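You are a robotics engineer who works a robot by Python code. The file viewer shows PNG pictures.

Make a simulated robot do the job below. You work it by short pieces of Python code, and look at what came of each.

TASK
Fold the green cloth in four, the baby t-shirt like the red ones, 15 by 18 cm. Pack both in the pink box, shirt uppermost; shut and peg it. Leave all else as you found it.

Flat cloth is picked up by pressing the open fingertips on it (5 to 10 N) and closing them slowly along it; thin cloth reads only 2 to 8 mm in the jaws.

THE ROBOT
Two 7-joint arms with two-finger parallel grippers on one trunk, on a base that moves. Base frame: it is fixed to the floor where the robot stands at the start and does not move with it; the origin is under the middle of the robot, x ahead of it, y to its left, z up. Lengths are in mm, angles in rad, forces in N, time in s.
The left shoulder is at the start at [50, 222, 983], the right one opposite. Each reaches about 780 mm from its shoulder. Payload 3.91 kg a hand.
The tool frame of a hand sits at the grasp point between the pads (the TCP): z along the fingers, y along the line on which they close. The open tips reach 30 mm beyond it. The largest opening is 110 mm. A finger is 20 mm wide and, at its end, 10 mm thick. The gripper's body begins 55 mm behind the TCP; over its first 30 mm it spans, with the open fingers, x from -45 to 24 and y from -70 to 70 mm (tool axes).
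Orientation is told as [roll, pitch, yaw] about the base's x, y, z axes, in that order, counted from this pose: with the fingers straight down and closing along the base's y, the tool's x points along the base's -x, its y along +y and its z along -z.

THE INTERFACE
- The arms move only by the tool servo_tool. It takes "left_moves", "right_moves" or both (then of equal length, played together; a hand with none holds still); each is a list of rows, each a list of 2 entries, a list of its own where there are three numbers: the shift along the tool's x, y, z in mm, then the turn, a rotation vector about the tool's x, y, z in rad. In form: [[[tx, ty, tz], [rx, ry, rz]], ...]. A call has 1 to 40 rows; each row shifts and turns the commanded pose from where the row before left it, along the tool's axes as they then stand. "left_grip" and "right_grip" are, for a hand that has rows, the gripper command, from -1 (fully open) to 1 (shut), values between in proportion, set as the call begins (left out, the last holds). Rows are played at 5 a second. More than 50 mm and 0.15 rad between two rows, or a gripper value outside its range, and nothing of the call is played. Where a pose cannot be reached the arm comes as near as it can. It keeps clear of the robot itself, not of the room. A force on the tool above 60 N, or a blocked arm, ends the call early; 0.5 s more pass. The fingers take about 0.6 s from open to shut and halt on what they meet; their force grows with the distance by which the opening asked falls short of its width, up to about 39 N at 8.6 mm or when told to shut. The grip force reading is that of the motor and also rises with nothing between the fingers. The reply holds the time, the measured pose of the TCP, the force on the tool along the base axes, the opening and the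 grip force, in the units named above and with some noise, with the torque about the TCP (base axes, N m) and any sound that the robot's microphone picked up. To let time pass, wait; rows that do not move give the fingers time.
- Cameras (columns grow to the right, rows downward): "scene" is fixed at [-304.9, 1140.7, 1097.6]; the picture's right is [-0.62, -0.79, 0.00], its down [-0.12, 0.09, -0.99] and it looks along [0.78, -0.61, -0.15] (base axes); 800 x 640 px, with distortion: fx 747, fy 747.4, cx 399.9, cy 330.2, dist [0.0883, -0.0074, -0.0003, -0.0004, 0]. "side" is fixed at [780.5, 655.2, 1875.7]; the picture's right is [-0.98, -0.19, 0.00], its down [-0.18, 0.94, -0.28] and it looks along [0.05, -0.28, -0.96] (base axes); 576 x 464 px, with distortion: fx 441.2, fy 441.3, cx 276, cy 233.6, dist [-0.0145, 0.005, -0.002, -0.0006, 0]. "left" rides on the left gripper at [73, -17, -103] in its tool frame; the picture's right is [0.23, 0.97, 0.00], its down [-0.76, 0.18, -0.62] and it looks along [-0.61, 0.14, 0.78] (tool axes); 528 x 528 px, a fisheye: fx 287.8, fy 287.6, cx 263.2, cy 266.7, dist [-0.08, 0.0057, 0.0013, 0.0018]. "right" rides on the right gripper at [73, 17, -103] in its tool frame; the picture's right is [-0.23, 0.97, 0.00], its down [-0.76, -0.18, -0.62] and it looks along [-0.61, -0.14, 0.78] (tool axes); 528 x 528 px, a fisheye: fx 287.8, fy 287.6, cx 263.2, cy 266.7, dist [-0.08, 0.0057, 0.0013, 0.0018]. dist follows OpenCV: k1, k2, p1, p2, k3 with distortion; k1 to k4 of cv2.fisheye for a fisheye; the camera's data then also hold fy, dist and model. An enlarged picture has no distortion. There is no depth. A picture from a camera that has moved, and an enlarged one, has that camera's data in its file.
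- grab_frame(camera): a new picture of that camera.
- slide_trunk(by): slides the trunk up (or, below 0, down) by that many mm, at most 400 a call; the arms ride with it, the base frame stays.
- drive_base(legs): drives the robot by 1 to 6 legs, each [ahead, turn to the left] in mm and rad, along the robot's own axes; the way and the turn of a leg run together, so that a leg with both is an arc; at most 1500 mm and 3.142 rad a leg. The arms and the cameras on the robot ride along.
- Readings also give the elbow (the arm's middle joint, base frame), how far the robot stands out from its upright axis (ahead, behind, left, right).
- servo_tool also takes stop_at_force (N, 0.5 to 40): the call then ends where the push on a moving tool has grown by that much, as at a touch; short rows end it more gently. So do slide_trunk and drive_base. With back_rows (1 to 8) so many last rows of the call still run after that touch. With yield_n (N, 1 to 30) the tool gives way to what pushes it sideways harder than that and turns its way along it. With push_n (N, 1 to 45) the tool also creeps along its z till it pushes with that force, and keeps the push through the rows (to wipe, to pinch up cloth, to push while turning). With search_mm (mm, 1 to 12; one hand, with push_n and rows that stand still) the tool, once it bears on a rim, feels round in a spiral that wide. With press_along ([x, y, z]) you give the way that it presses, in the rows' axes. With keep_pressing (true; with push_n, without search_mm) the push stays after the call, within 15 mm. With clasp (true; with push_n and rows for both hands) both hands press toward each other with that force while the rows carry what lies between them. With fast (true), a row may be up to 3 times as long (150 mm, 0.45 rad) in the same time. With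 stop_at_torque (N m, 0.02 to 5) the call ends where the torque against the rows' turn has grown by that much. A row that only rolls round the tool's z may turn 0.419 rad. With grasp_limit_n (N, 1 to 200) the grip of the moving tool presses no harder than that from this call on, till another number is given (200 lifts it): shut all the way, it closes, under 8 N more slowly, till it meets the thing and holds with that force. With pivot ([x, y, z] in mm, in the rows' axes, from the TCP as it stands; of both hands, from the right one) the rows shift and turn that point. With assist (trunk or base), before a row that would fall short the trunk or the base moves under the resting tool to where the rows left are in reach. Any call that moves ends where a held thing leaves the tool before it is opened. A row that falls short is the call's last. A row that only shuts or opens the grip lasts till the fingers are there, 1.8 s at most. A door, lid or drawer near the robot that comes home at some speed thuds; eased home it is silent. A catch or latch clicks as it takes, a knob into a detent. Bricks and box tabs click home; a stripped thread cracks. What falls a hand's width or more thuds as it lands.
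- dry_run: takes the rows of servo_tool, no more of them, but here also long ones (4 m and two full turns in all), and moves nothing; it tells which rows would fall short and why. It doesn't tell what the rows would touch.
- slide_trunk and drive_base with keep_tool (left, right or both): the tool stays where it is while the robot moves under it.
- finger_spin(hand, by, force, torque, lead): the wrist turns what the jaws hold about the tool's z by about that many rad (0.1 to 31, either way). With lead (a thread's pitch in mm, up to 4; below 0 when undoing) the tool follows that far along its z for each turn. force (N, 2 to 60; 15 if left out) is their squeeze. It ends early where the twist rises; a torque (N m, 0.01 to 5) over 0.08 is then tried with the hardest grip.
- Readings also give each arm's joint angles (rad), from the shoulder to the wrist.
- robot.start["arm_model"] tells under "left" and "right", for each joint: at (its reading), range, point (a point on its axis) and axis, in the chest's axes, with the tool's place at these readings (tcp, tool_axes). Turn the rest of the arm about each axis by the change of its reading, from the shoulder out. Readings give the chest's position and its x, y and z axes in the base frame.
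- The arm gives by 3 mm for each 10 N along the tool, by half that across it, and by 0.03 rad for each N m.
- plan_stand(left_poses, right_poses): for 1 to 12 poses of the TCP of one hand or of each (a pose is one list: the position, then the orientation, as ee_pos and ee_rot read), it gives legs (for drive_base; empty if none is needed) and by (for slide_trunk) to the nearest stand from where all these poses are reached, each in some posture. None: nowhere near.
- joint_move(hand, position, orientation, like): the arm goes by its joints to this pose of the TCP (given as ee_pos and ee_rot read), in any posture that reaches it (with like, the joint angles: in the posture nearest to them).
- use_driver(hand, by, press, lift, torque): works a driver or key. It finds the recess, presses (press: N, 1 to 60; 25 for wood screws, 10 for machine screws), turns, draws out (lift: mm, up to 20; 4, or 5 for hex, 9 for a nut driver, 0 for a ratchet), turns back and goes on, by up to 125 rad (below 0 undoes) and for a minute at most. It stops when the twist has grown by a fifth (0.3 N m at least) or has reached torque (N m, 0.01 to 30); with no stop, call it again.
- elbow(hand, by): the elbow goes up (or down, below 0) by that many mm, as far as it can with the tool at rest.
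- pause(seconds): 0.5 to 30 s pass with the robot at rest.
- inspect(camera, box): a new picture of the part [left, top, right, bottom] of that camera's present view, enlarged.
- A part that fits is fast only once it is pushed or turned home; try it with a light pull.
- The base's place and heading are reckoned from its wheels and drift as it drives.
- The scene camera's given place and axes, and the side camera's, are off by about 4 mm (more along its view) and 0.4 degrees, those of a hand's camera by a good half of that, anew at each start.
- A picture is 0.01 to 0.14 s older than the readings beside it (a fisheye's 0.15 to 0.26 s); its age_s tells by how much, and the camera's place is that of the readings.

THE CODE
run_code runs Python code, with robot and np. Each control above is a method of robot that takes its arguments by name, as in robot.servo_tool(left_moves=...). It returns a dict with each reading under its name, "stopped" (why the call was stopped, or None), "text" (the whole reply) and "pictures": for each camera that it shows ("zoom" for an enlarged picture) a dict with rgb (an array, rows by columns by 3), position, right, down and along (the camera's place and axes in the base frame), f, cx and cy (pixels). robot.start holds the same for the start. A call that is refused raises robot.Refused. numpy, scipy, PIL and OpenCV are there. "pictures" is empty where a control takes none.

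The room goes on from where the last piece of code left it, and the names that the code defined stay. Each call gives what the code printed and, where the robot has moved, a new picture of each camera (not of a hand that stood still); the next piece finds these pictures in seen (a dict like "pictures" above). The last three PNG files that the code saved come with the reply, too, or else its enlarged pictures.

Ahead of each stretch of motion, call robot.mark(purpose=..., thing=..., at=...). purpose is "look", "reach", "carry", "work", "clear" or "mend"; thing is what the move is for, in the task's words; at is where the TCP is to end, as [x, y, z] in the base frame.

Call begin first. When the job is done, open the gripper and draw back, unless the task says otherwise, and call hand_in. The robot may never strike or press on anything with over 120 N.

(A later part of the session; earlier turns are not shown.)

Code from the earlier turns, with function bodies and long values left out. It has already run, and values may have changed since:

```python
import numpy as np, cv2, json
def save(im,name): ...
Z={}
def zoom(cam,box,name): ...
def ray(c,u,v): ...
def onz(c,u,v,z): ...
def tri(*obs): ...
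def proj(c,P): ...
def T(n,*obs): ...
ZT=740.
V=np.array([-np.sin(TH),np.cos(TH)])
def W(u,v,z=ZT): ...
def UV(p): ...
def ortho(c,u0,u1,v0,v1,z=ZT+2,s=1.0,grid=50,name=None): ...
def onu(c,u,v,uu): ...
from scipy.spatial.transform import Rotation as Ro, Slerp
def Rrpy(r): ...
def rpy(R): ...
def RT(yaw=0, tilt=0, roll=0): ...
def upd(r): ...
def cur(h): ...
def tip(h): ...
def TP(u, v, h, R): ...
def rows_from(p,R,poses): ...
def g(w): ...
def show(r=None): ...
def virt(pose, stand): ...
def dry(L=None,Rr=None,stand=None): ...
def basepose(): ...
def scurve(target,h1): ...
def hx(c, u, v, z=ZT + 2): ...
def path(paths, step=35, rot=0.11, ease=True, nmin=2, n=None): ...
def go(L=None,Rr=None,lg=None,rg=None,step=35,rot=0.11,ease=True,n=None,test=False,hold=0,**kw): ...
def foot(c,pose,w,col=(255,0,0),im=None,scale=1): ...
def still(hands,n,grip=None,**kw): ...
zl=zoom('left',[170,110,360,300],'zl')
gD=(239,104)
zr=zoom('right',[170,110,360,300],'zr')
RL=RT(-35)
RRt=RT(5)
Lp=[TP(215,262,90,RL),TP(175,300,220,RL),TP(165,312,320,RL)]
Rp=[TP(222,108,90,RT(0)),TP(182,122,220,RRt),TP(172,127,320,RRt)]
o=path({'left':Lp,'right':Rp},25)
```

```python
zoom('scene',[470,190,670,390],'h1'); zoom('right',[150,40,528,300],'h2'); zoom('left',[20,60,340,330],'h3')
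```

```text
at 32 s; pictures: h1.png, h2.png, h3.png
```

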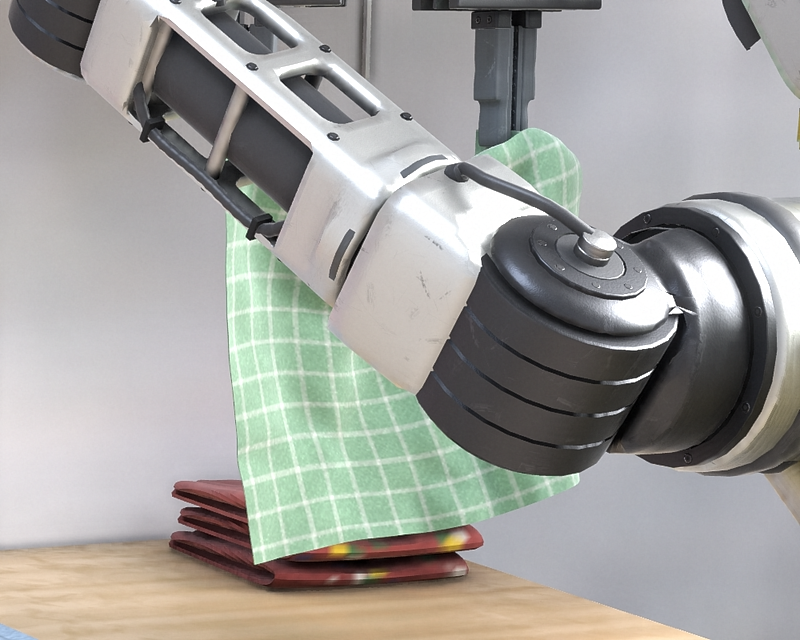

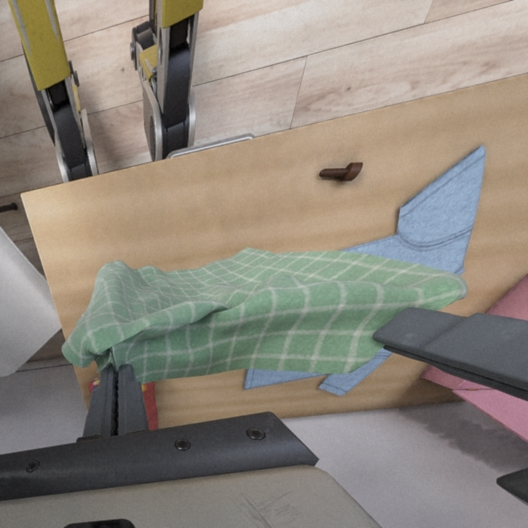

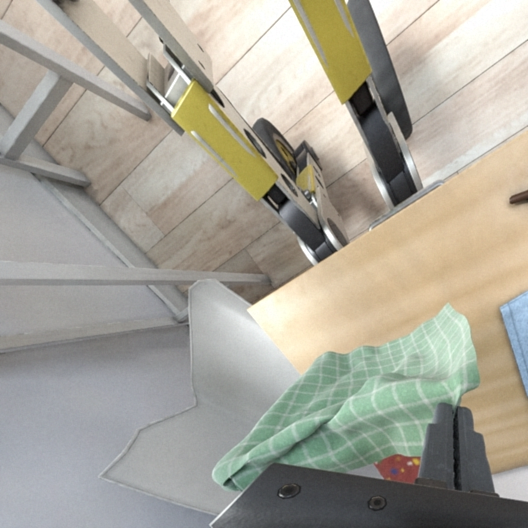

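```python
p,e=tri((Z['h1'],254,564),(Z['h3'],448,304),(Z['h2'],248,247),(seen['side'],365,143)); print('B',UV(p),e); Bp=p
p,e=tri((Z['h1'],579,486),(Z['h2'],118,260),(Z['h3'],330,352)); print('A',UV(p),e); print(np.linalg.norm(p-Bp))
zoom('side',[330,20,430,160],'h4')
zoom('right',[230,140,528,240],'h5')
```

```text
B [118.2 322.6 824.8] [10.7, 7.0, 6.4, 18.3]
A [ 96.8 133.8 851.4] [15.8, 6.8, 9.4]
191.8768690517807
at 32 s; pictures: h4.png, h5.png
```

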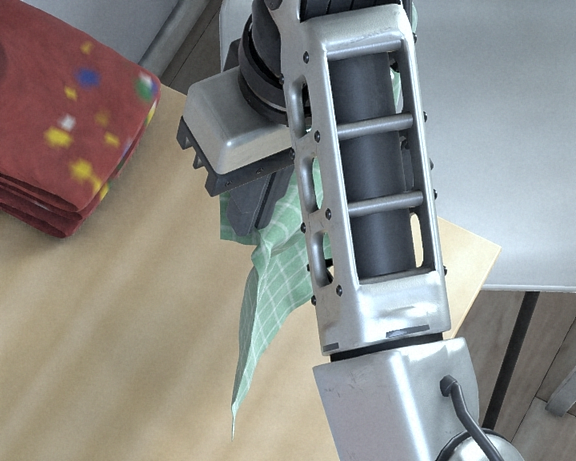

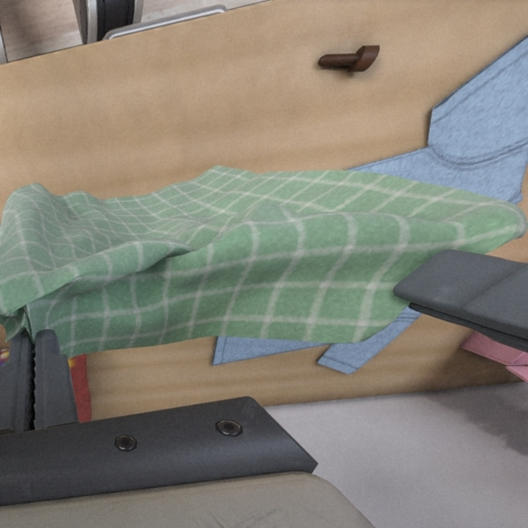

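```python
zoom('scene',[470,190,670,390],'h1'); zoom('side',[330,20,430,160],'h4'); zoom('left',[120,60,340,260],'h3')
```

```text
at 32 s; pictures: h1.png, h4.png, h3.png
```

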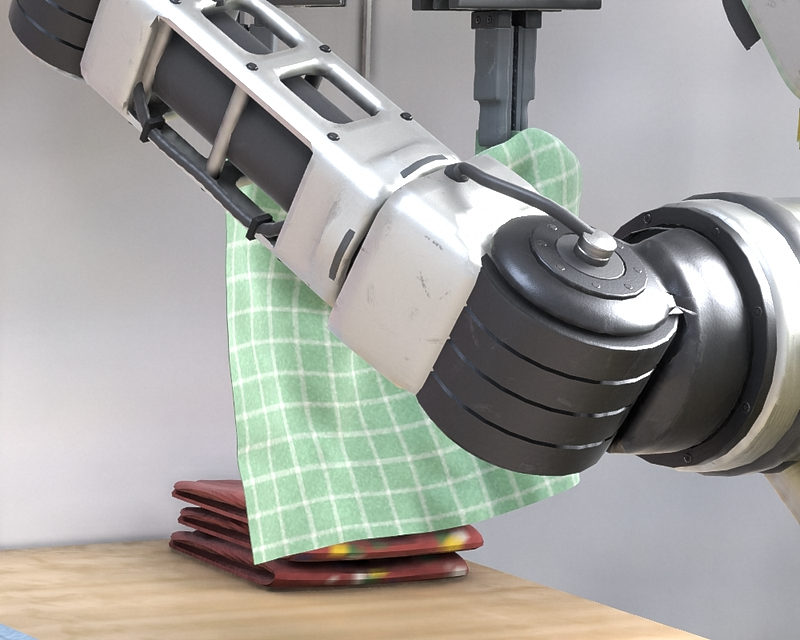

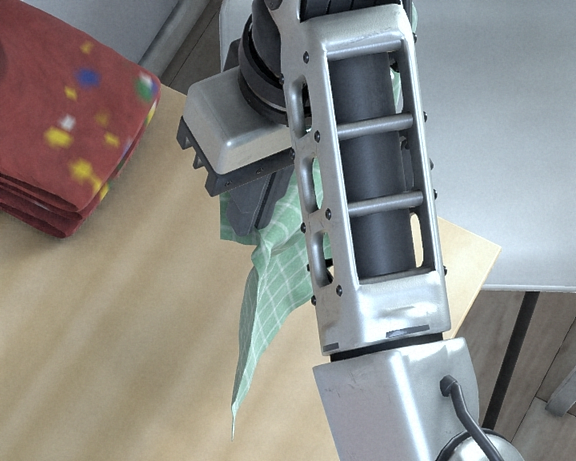

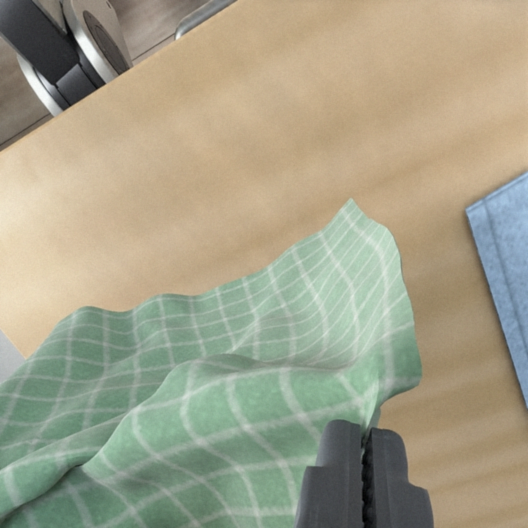

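```python
p,e=tri((Z['h1'],254,564),(Z['h3'],351,198),(Z['h4'],233,440)); print('B',UV(p),e)
def tiltv(R,deg): # turn about the table's v axis, + = fingers point away from robot
    return Ro.from_rotvec(-np.radians(deg)*np.r_[V,0]).as_matrix()@R
wp=[(235,285,10),(268,255,15),(250,228,15),(195,190,12),(140,155,8),(92,122,5)]
Lp=[TP(u,330,h,tiltv(RT(-33),t)) for u,h,t in wp]
Rp=[TP(u+9,143,h,tiltv(RT(5),t)) for u,h,t in wp]
o=path({'left':Lp,'right':Rp},18); print(len(o['left']),robot.dry_run(left_moves=rows_from(*cur('left'),o['left']),right_moves=rows_from(*cur('right'),o['right']))['text'])
robot.mark(purpose='work',thing='green cloth',at=Lp[-1][0].tolist())
r=go(Lp,Rp,step=18)
```

```text
B [115.1 328.7 815.6] [0.1, 2.5, 2.5]
24 every row is in reach
t 36.8 stopped: None
left tip [ 91.9 329.2 121. ] rpy [  2.6  -4.2 -33. ] F [3.0, 0.5, 0.8] w 1.7 gf 38.7 elb [ -32.3  592.7 1023. ]
right tip [100.2 143.4 121.6] rpy [-0.2 -5.1  5.1] F [0.9, -0.9, 0.6] w 2.3 gf 38.9 elb [  41.6 -138.8 1133. ]
base [-273.9  160.5] 5.6 chest z 981.5
["left joints allow a turn about the tool's z of: [0.524, -5.585]", "right joints allow a turn about the tool's z of: [5.236, -1.396]"]
at 37 s; pictures: scene, right, left, side
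```

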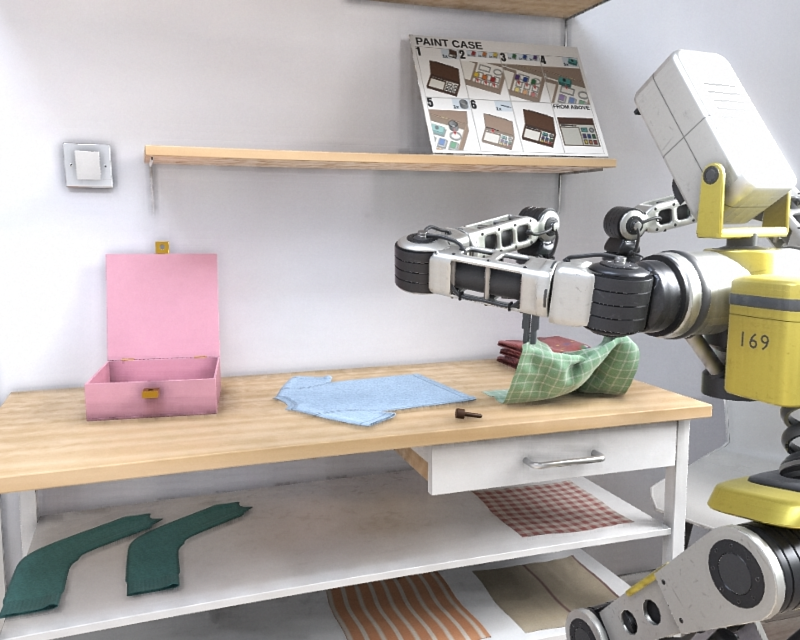

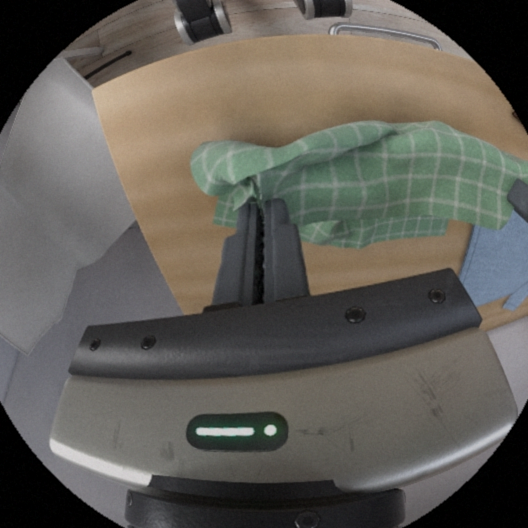

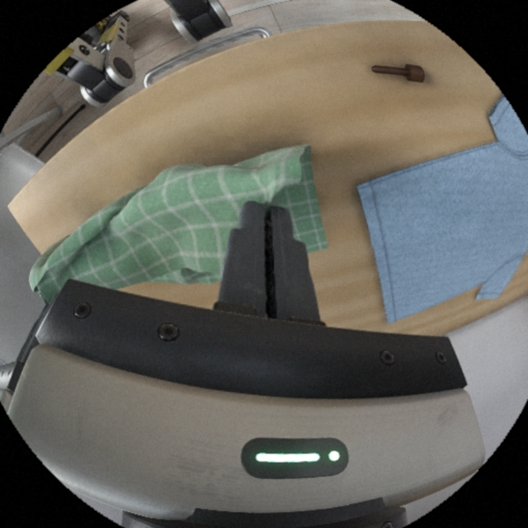

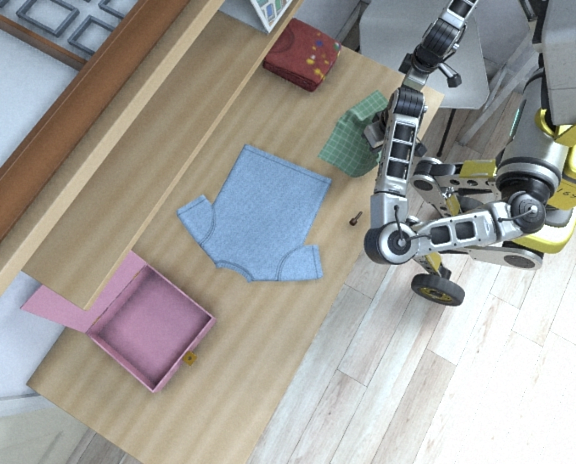

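```python
zoom('scene',[470,310,670,430],'h1'); zoom('side',[305,75,425,190],'h4')
ortho(Z['h4'],0,300,50,420,s=2.4,name='o')
```

```text
at 37 s; pictures: h1.png, h4.png, o.png
```

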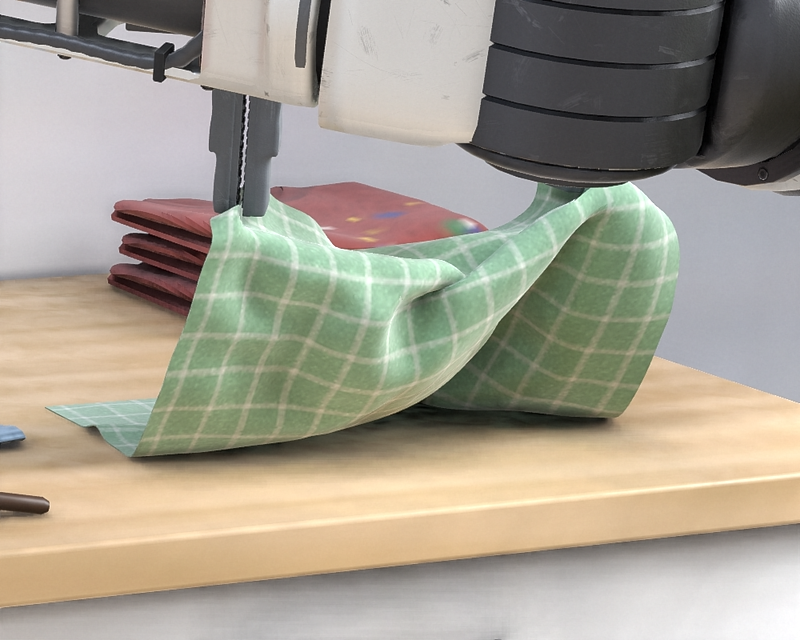

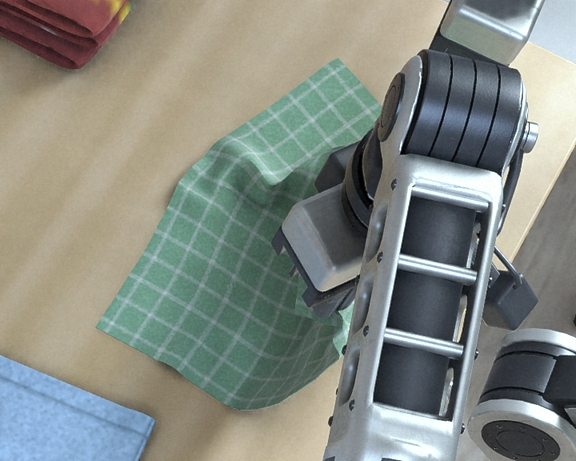

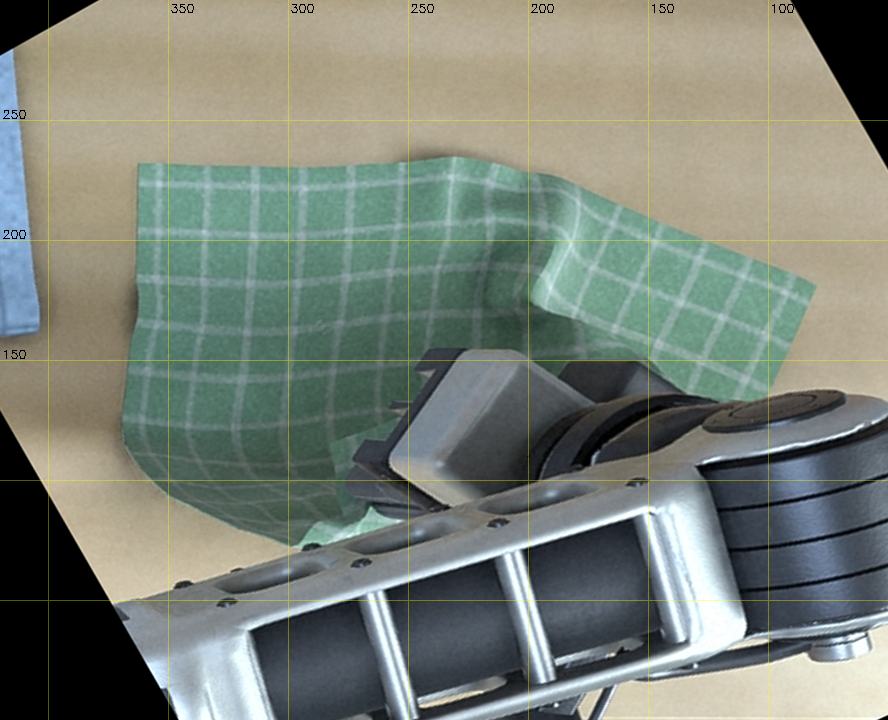

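```python
Lp=[TP(82,338,128,tiltv(RT(-33),5)),TP(55,339,128,tiltv(RT(-33),3))]
Rp=[TP(92,135,128,tiltv(RT(2),5)),TP(66,134,128,tiltv(RT(0),3))]
robot.mark(purpose='work',thing='green cloth',at=Lp[-1][0].tolist())
r=go(Lp,Rp,step=8)
zoom('scene',[470,310,670,430],'h1'); zoom('side',[305,75,425,190],'h4')
ortho(Z['h4'],0,300,50,420,s=2.4,name='o')
```

```text
t 39.4 stopped: None
left tip [ 56.1 338.6 128.4] rpy [  1.7  -2.6 -33. ] F [2.4, -0.2, -1.0] w 1.7 gf 39.0 elb [ -47.3  605.5 1029. ]
right tip [ 66.2 133.1 128.1] rpy [-0.2 -2.9  0.3] F [1.0, 2.2, 0.5] w 2.3 gf 39.0 elb [  32.2 -148.4 1143. ]
base [-273.9  160.5] 5.6 chest z 982.6
["left joints allow a turn about the tool's z of: [0.524, -5.934]", "right joints allow a turn about the tool's z of: [5.236, -1.571]"]
at 39 s; pictures: scene, right, left, side, h1.png, h4.png, o.png
```

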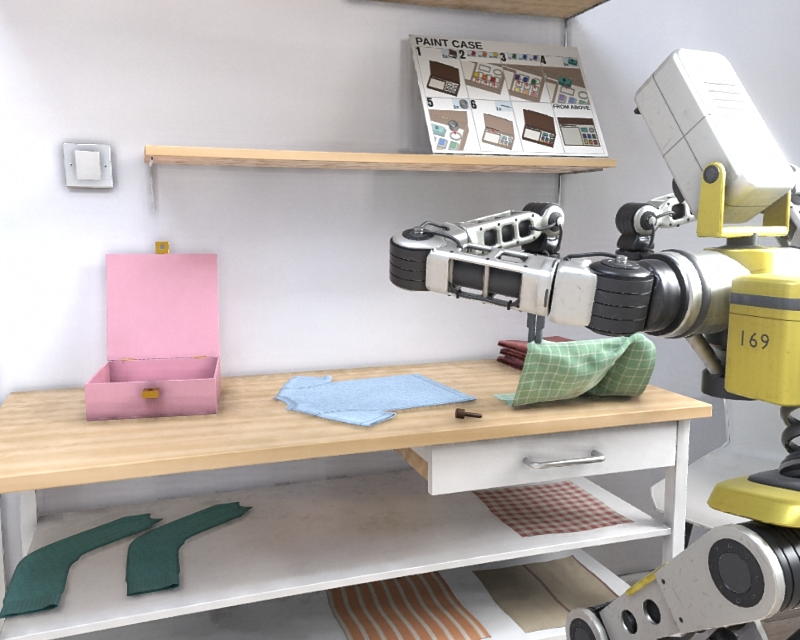

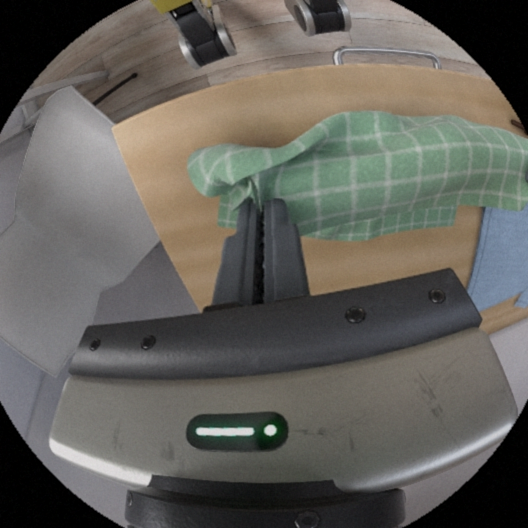

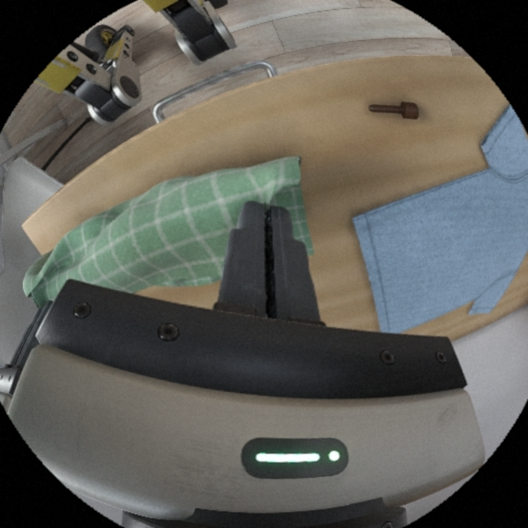

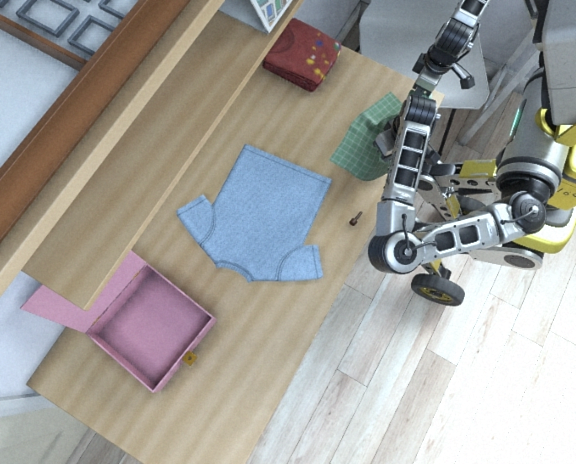

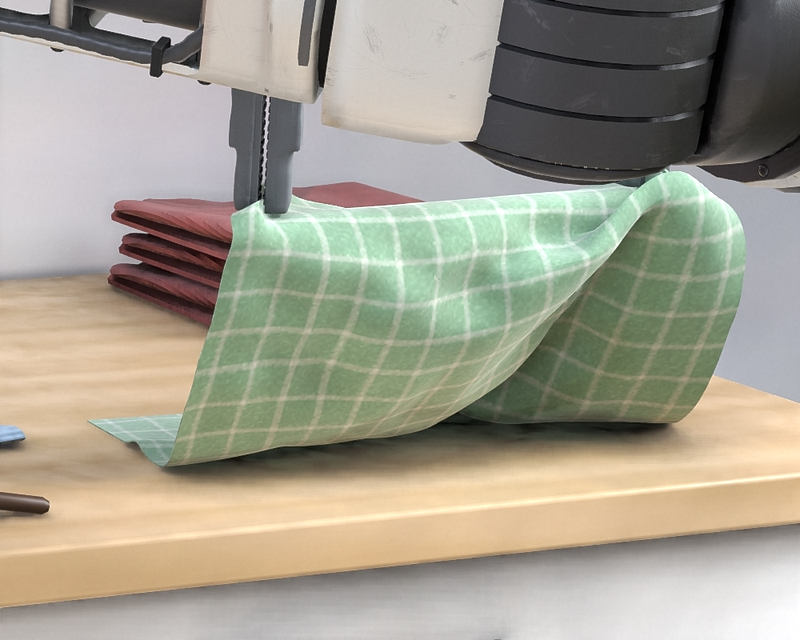

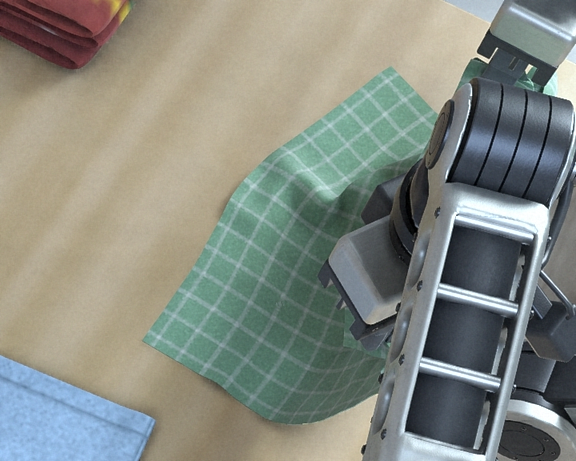

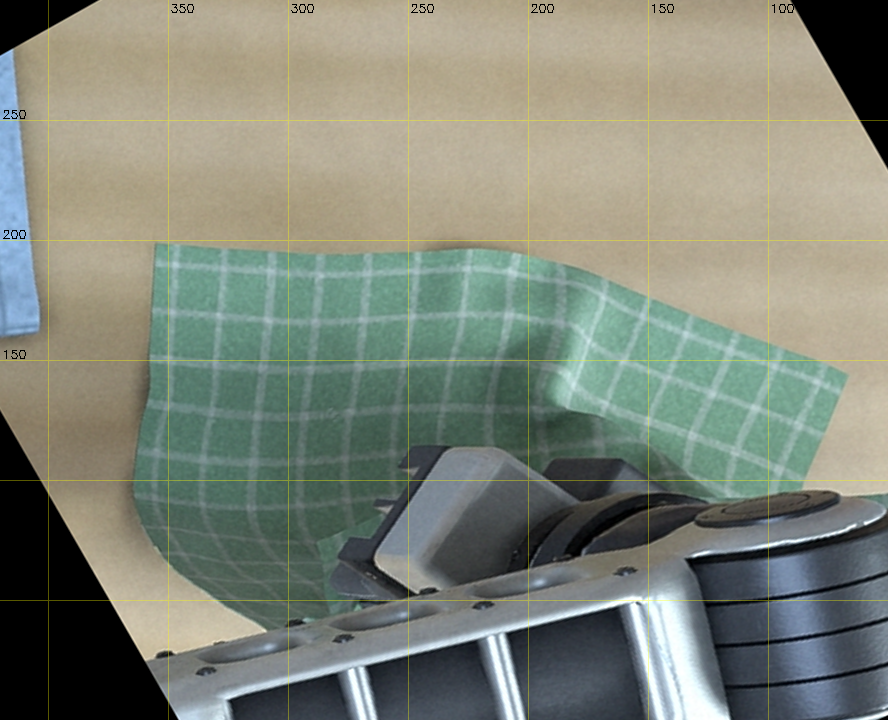

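```python
Lp=[TP(120,340,215,tiltv(RT(-33),8)),TP(215,341,290,tiltv(RT(-33),15)),TP(255,341,300,tiltv(RT(-33),20))]
Rp=[TP(130,136,212,tiltv(RT(20),8)),TP(225,138,285,tiltv(RT(36),15)),TP(265,138,292,tiltv(RT(40),20))]
o=path({'left':Lp,'right':Rp},22); print(len(o['left']),robot.dry_run(left_moves=rows_from(*cur('left'),o['left']),right_moves=rows_from(*cur('right'),o['right']))['text'])
robot.mark(purpose='mend',thing='green cloth',at=Lp[-1][0].tolist())
r=go(Lp,Rp,step=22)
zoom('scene',[450,190,650,400],'h1'); zoom('side',[305,55,425,190],'h4')
```

```text
15 every row is in reach
t 42.9 stopped: None
left tip [254.7 340.7 300.6] rpy [ 11.2 -16.8 -34.7] F [-0.6, -2.1, -1.7] w 1.7 gf 39.1 elb [ -14.   514.4 1120. ]
right tip [265.2 138.  292.7] rpy [-12.7 -15.1  41.6] F [0.3, 3.3, -1.0] w 2.3 gf 38.7 elb [  38.4  -92.3 1156. ]
base [-273.9  160.5] 5.6 chest z 982.3
["left joints allow a turn about the tool's z of: [0.0, -6.109]", "right joints allow a turn about the tool's z of: [6.109, -0.175]"]
at 44 s; pictures: scene, right, left, side, h1.png, h4.png
```

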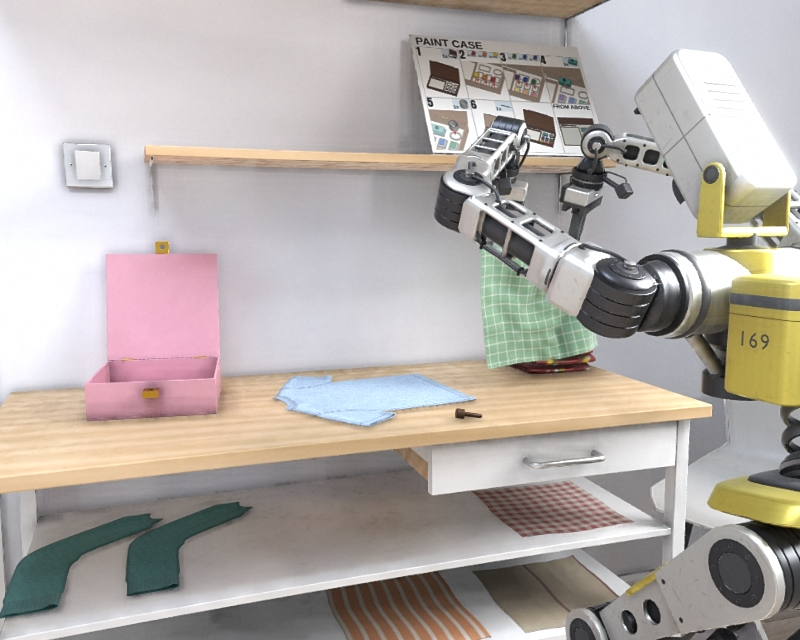

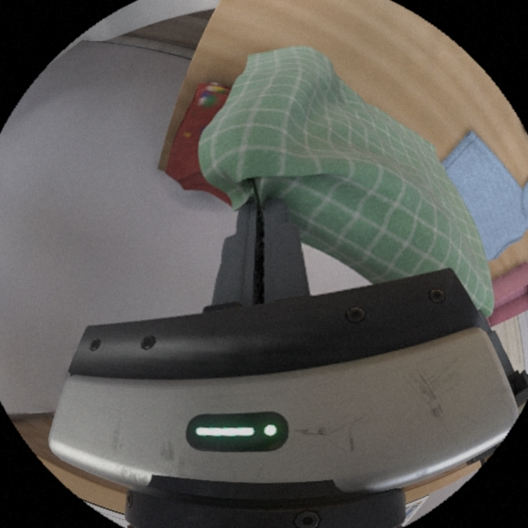

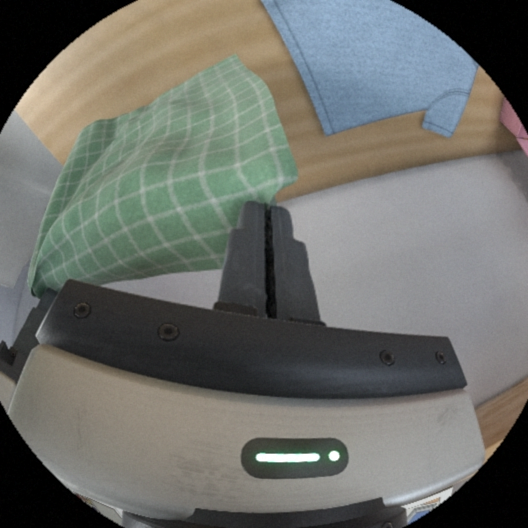

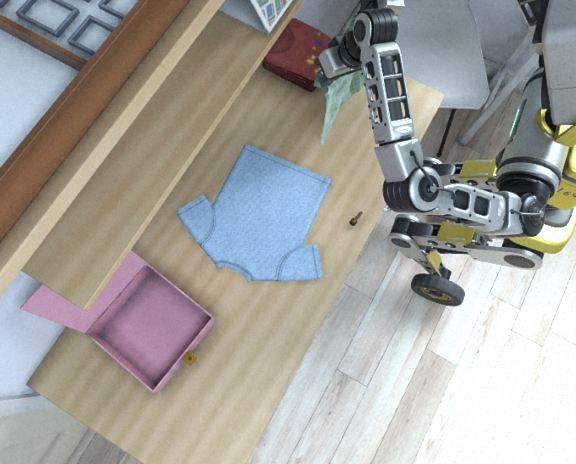

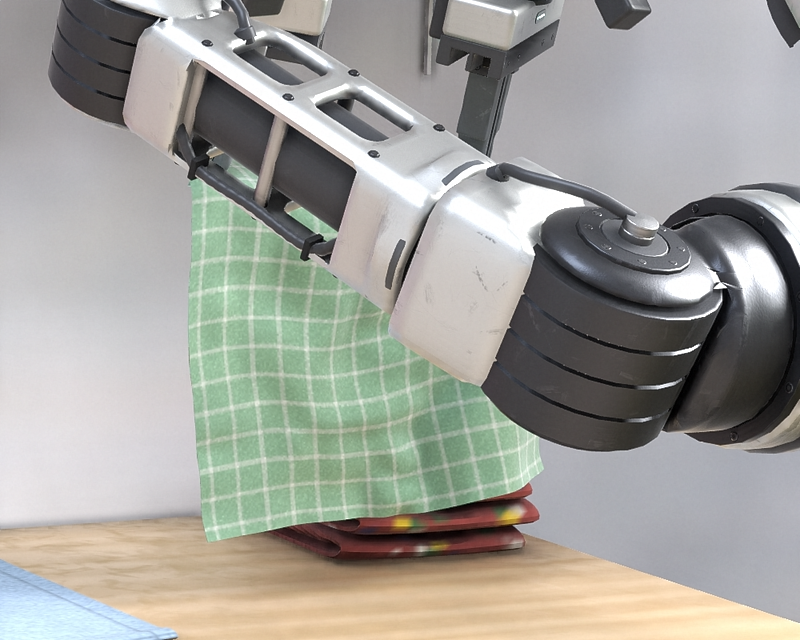

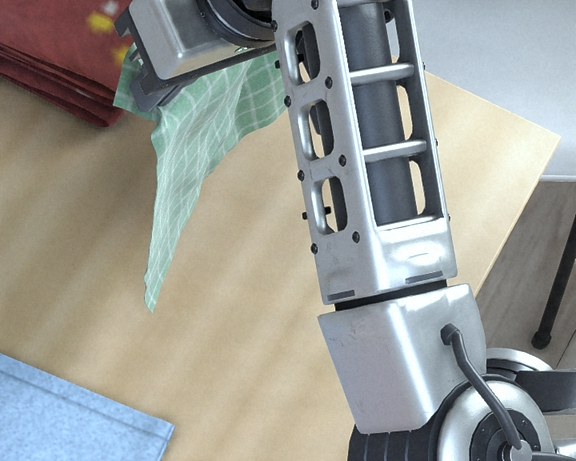

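```python
zoom('right',[180,20,460,240],'h2'); zoom('left',[30,30,320,280],'h3')
p,e=tri((Z['h1'],207,541),(Z['h4'],152,312)); print('B',UV(p),e)
p,e=tri((Z['h1'],543,470),(seen['right'],247,56)); print('A',UV(p),e)
```

```text
B [219.1 353.7 796. ] [3.1, 3.1]
A [248.4  77.  822.4] [0.8, 0.8]
at 45 s; pictures: h2.png, h3.png
```

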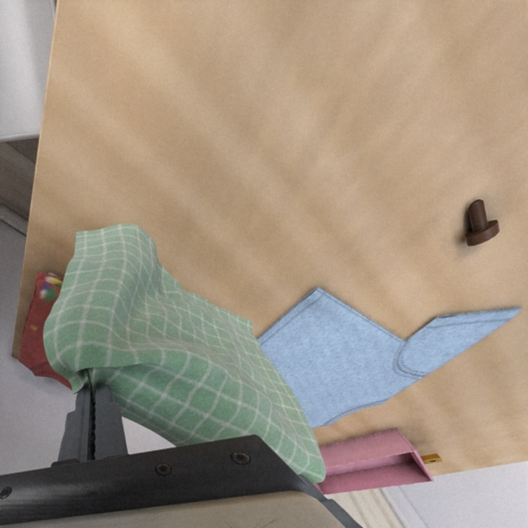

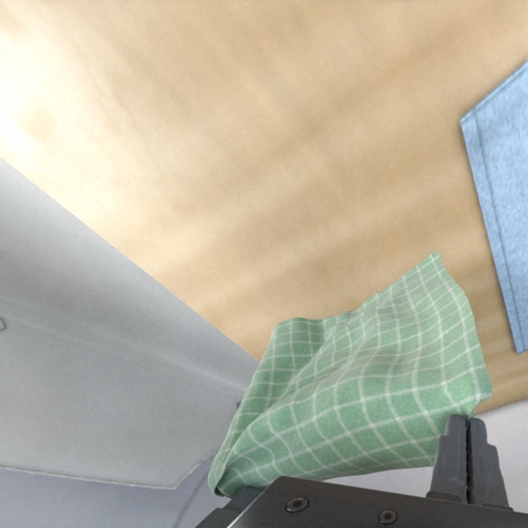

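```python
wp=[(292,272,22,14),(272,236,20,16),(205,192,15,12),(135,155,9,6),(66,125,4,2)]
Lp=[TP(u,342,h,tiltv(RT(-33),t)) for u,h,t,d in wp]
Rp=[TP(u+10,138,h-d,tiltv(RT(40),t)) for u,h,t,d in wp]
o=path({'left':Lp,'right':Rp},16); print(len(o['left']),robot.dry_run(left_moves=rows_from(*cur('left'),o['left']),right_moves=rows_from(*cur('right'),o['right']))['text'])
robot.mark(purpose='work',thing='green cloth',at=Lp[-1][0].tolist())
r=go(Lp,Rp,step=16)
zoom('scene',[470,310,670,430],'h1'); zoom('side',[305,75,425,190],'h4')
ortho(Z['h4'],0,300,50,420,s=2.4,name='o')
```

```text
25 left hand would fall short: row 2, 3 (row 2: joint 7 at its end (1 is at the shoulder); short by 8.0 mm and 0.0 rad; another posture of the arm reaches the last pose; with assist the robot looks for a place from which the rows are in reach)
t 46.0 stopped: None
left tip [265.6 341.  296.1] rpy [ 11.1 -16.8 -34.6] F [-0.9, -2.3, 0.1] w 1.7 gf 38.9 elb [  -1.   507.2 1103. ]
right tip [283.1 138.2 284. ] rpy [-13.2 -15.6  41.9] F [1.5, 2.7, -0.2] w 2.3 gf 39.2 elb [  43.7  -86.3 1149. ]
base [-273.9  160.5] 5.6 chest z 981.8
['left hand out of reach, approached as far as the arm can: row 2 (row 2: joint 7 at its end (1 is at the shoulder); short by 8.0 mm and 0.0 rad)', "left joints allow a turn about the tool's z of: [0.0, -5.934]", "right joints allow a turn about the tool's z of: [6.109, 0.0]"]
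at 47 s; pictures: scene, right, left, side, h1.png, h4.png, o.png
```

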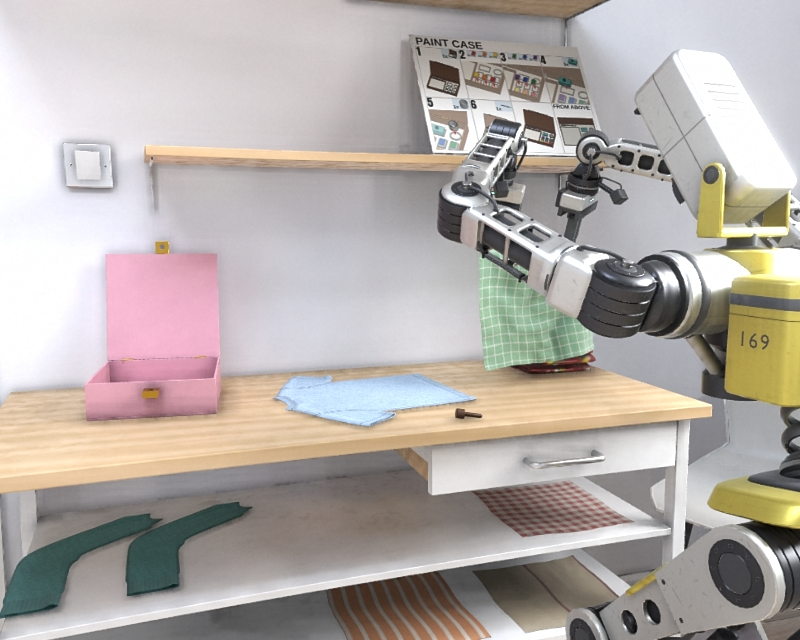

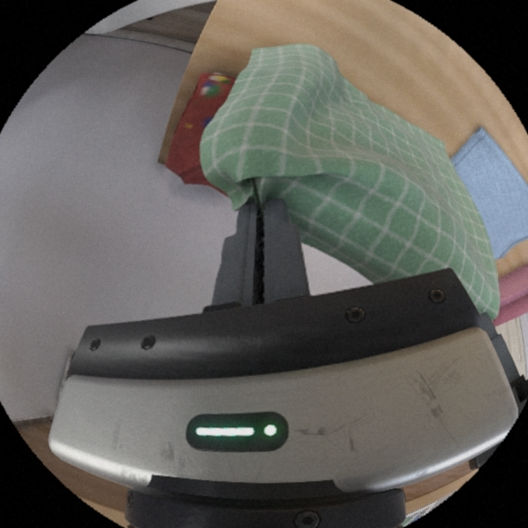

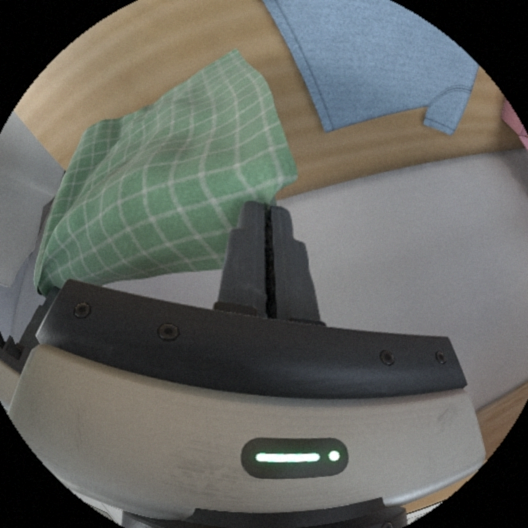

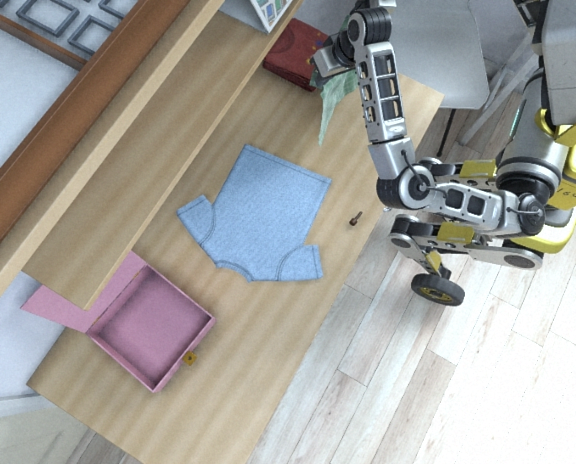

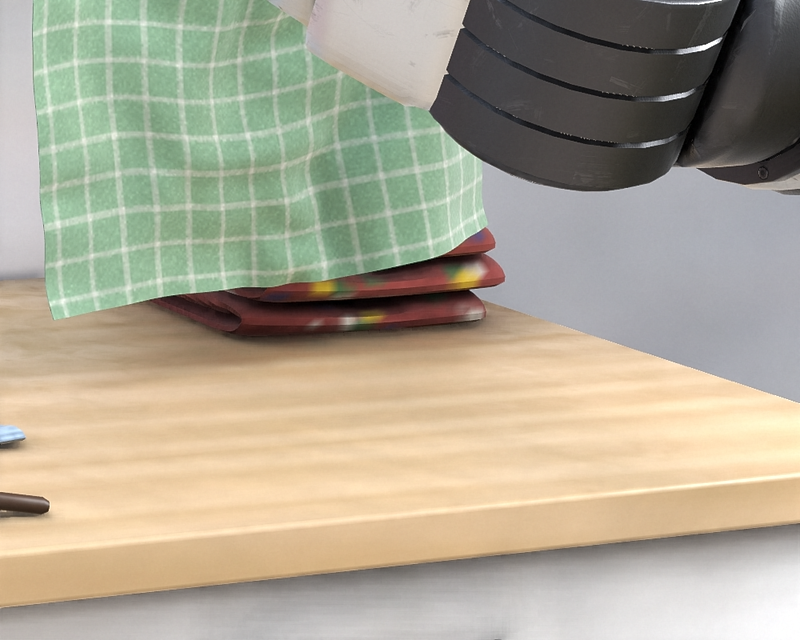

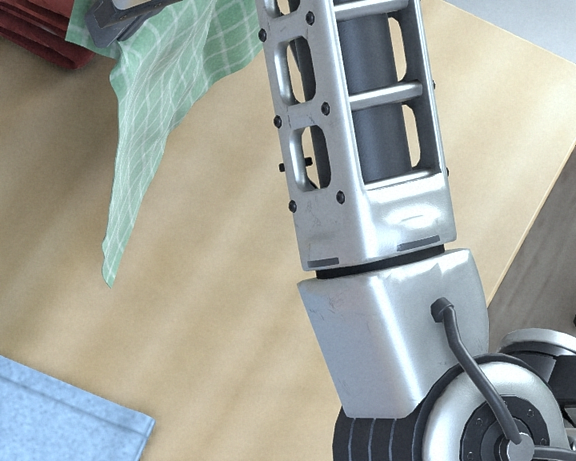

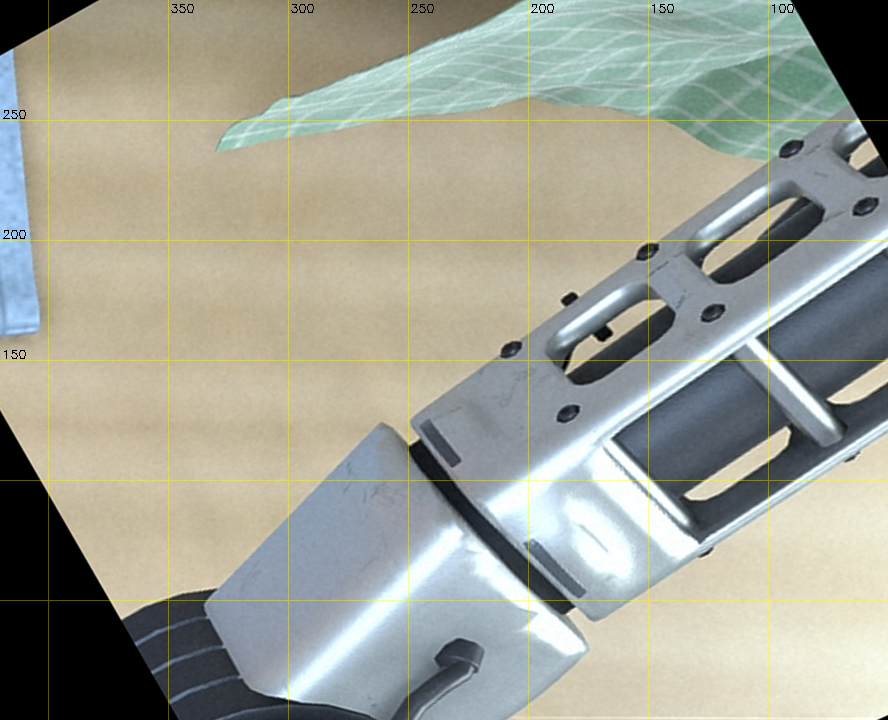

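```python
def go(L=None,Rr=None,lg=None,rg=None,step=35,rot=0.11,ease=True,n=None,test=False,hold=0,check=True,**kw):
    ps={}
    if L: ps['left']=L
    if Rr: ps['right']=Rr
    o=path(ps,step,rot,ease,n=n); rows={h:rows_from(*cur(h),o[h])+[[[0,0,0],[0,0,0]]]*hold for h in o}
    N=len(next(iter(rows.values())))
    if test or check:
        t=robot.dry_run(**{h+'_moves':rows[h][:40] for h in rows})['text']
        if test or not t.startswith('every row'): print(N,'rows:',t)
        if test: return t.startswith('every row')
        if not t.startswith('every row'): raise RuntimeError('not in reach')
    for i in range(0,N,40):
        a={h+'_moves':rows[h][i:i+40] for h in rows}
        if lg is not None: a['left_grip']=lg
        if rg is not None: a['right_grip']=rg
        r=robot.servo_tool(**a,**kw); upd(r)
        if r['stopped']: break
    show(r)
    extra=[l for l in r['text'].split('\n') if not any(l.startswith(k) for k in('time','left_','right_','trunk','robot x','stands','chest','left joints','right joints'))]
    if extra: print(extra)
    return r
wp=[(282,268,20,14,-27),(268,236,19,16,-27),(205,192,15,12,-30),(135,155,9,6,-33),(66,125,4,2,-33)]
Lp=[TP(u,342,h,tiltv(RT(y),t)) for u,h,t,d,y in wp]
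Rp=[TP(u+10,138,h-d,tiltv(RT(38),t)) for u,h,t,d,y in wp]
robot.mark(purpose='work',thing='green cloth',at=Lp[-1][0].tolist())
r=go(Lp,Rp,step=16)
zoom('scene',[470,310,670,430],'h1'); zoom('side',[305,75,425,190],'h4')
ortho(Z['h4'],0,300,50,420,s=2.4,name='o')
```

```text
t 52.2 stopped: None
left tip [ 67.7 342.2 124.4] rpy [  2.3  -4.  -32.9] F [1.7, -2.7, 1.6] w 1.7 gf 39.5 elb [ -47.   607.7 1020. ]
right tip [ 78.5 138.5 122.1] rpy [-2.8 -3.6 37.9] F [1.2, 3.9, -1.0] w 2.3 gf 38.6 elb [  46.7 -147.6 1120. ]
base [-273.9  160.5] 5.6 chest z 983.0
at 52 s; pictures: scene, right, left, side, h1.png, h4.png, o.png
```

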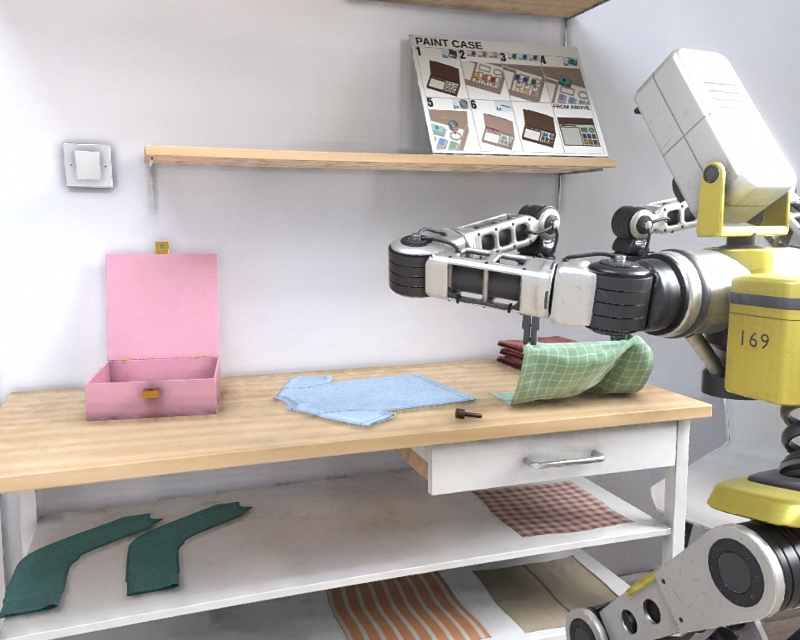

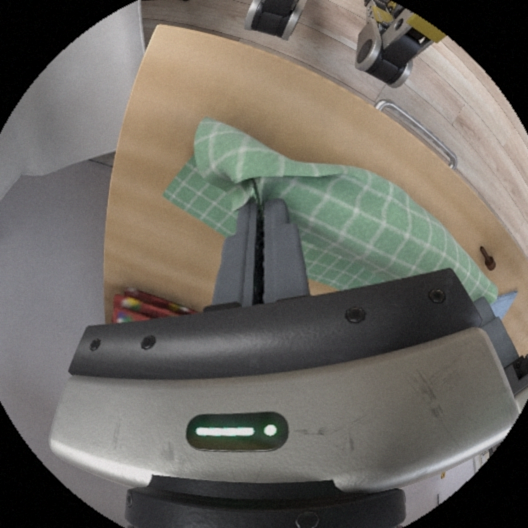

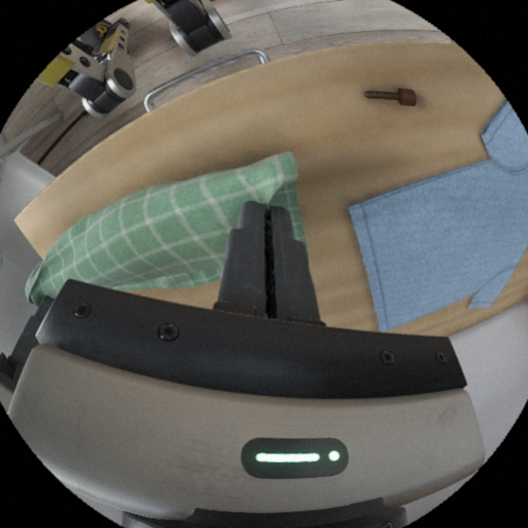

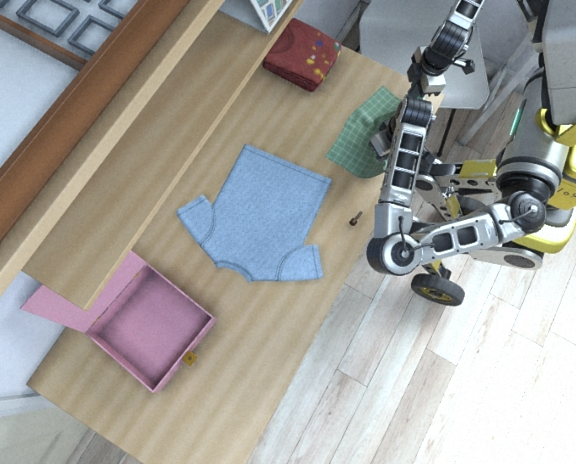

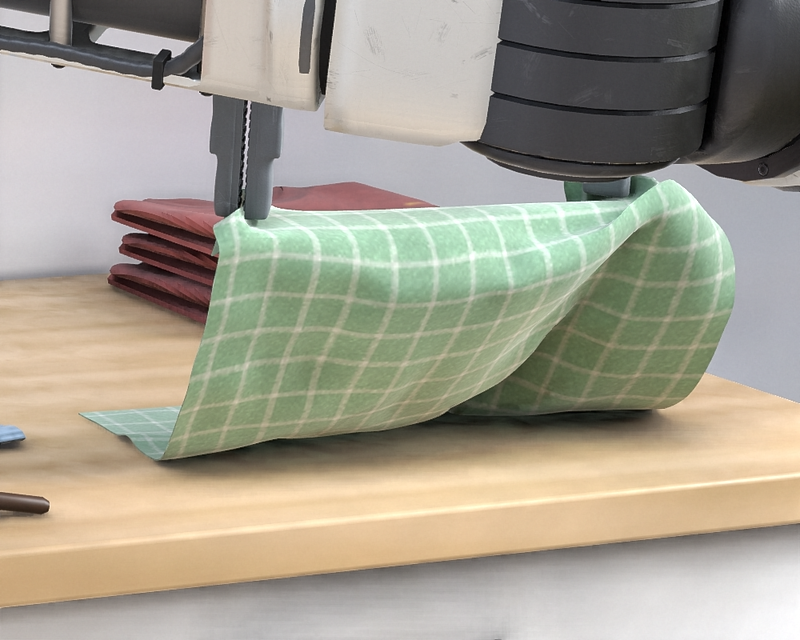

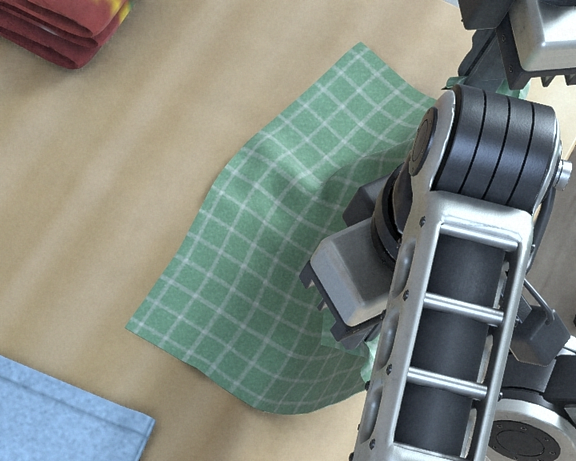

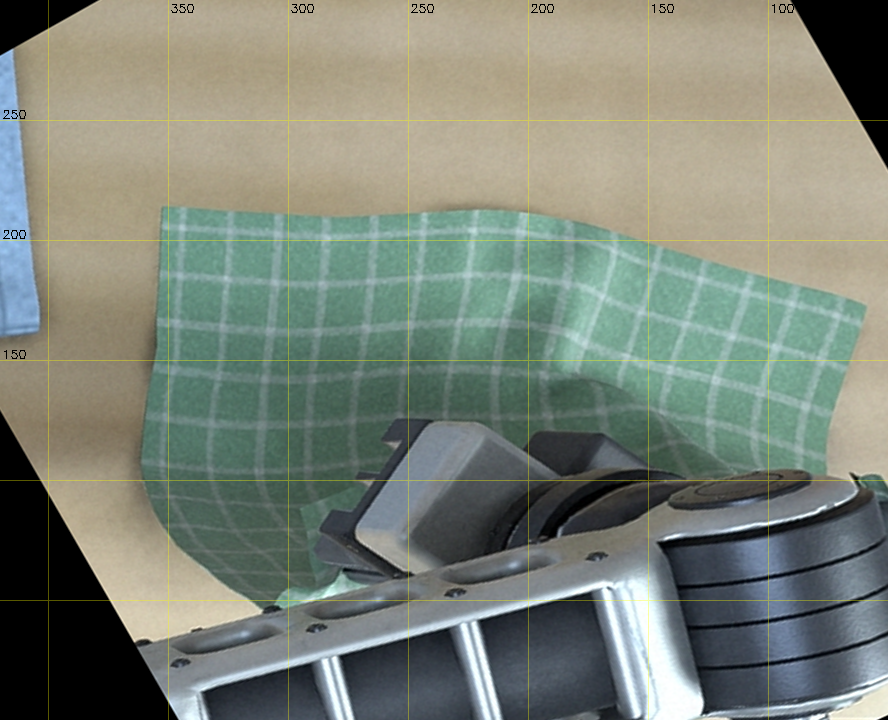

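```python
wp=[(112,112,0.3),(152,75,0.7),(173,35,0.95),(177,9,1)]
Lp=[TP(u,342-25*f,h,RT(-33-4*f)) for u,h,f in wp]
Rp=[TP(u+10-6*f,138-25*f,h,RT(38-33*f)) for u,h,f in wp]
robot.mark(purpose='work',thing='green cloth',at=Lp[-1][0].tolist())
r=go(Lp,Rp,step=14)
zoom('scene',[470,310,670,430],'h1'); zoom('side',[305,75,425,190],'h4')
```

```text
t 55.7 stopped: None
left tip [175.3 318.1   8.1] rpy [  0.1   0.5 -36.9] F [0.5, -1.0, -0.9] w 1.7 gf 39.3 elb [  5.  548.4 966. ]
right tip [178.6 111.9   7.5] rpy [-0.   0.4  5.1] F [1.3, 0.0, 0.6] w 2.3 gf 38.8 elb [  74.2 -141.4 1056. ]
base [-273.9  160.5] 5.6 chest z 981.5
at 56 s; pictures: scene, right, left, side, h1.png, h4.png
```

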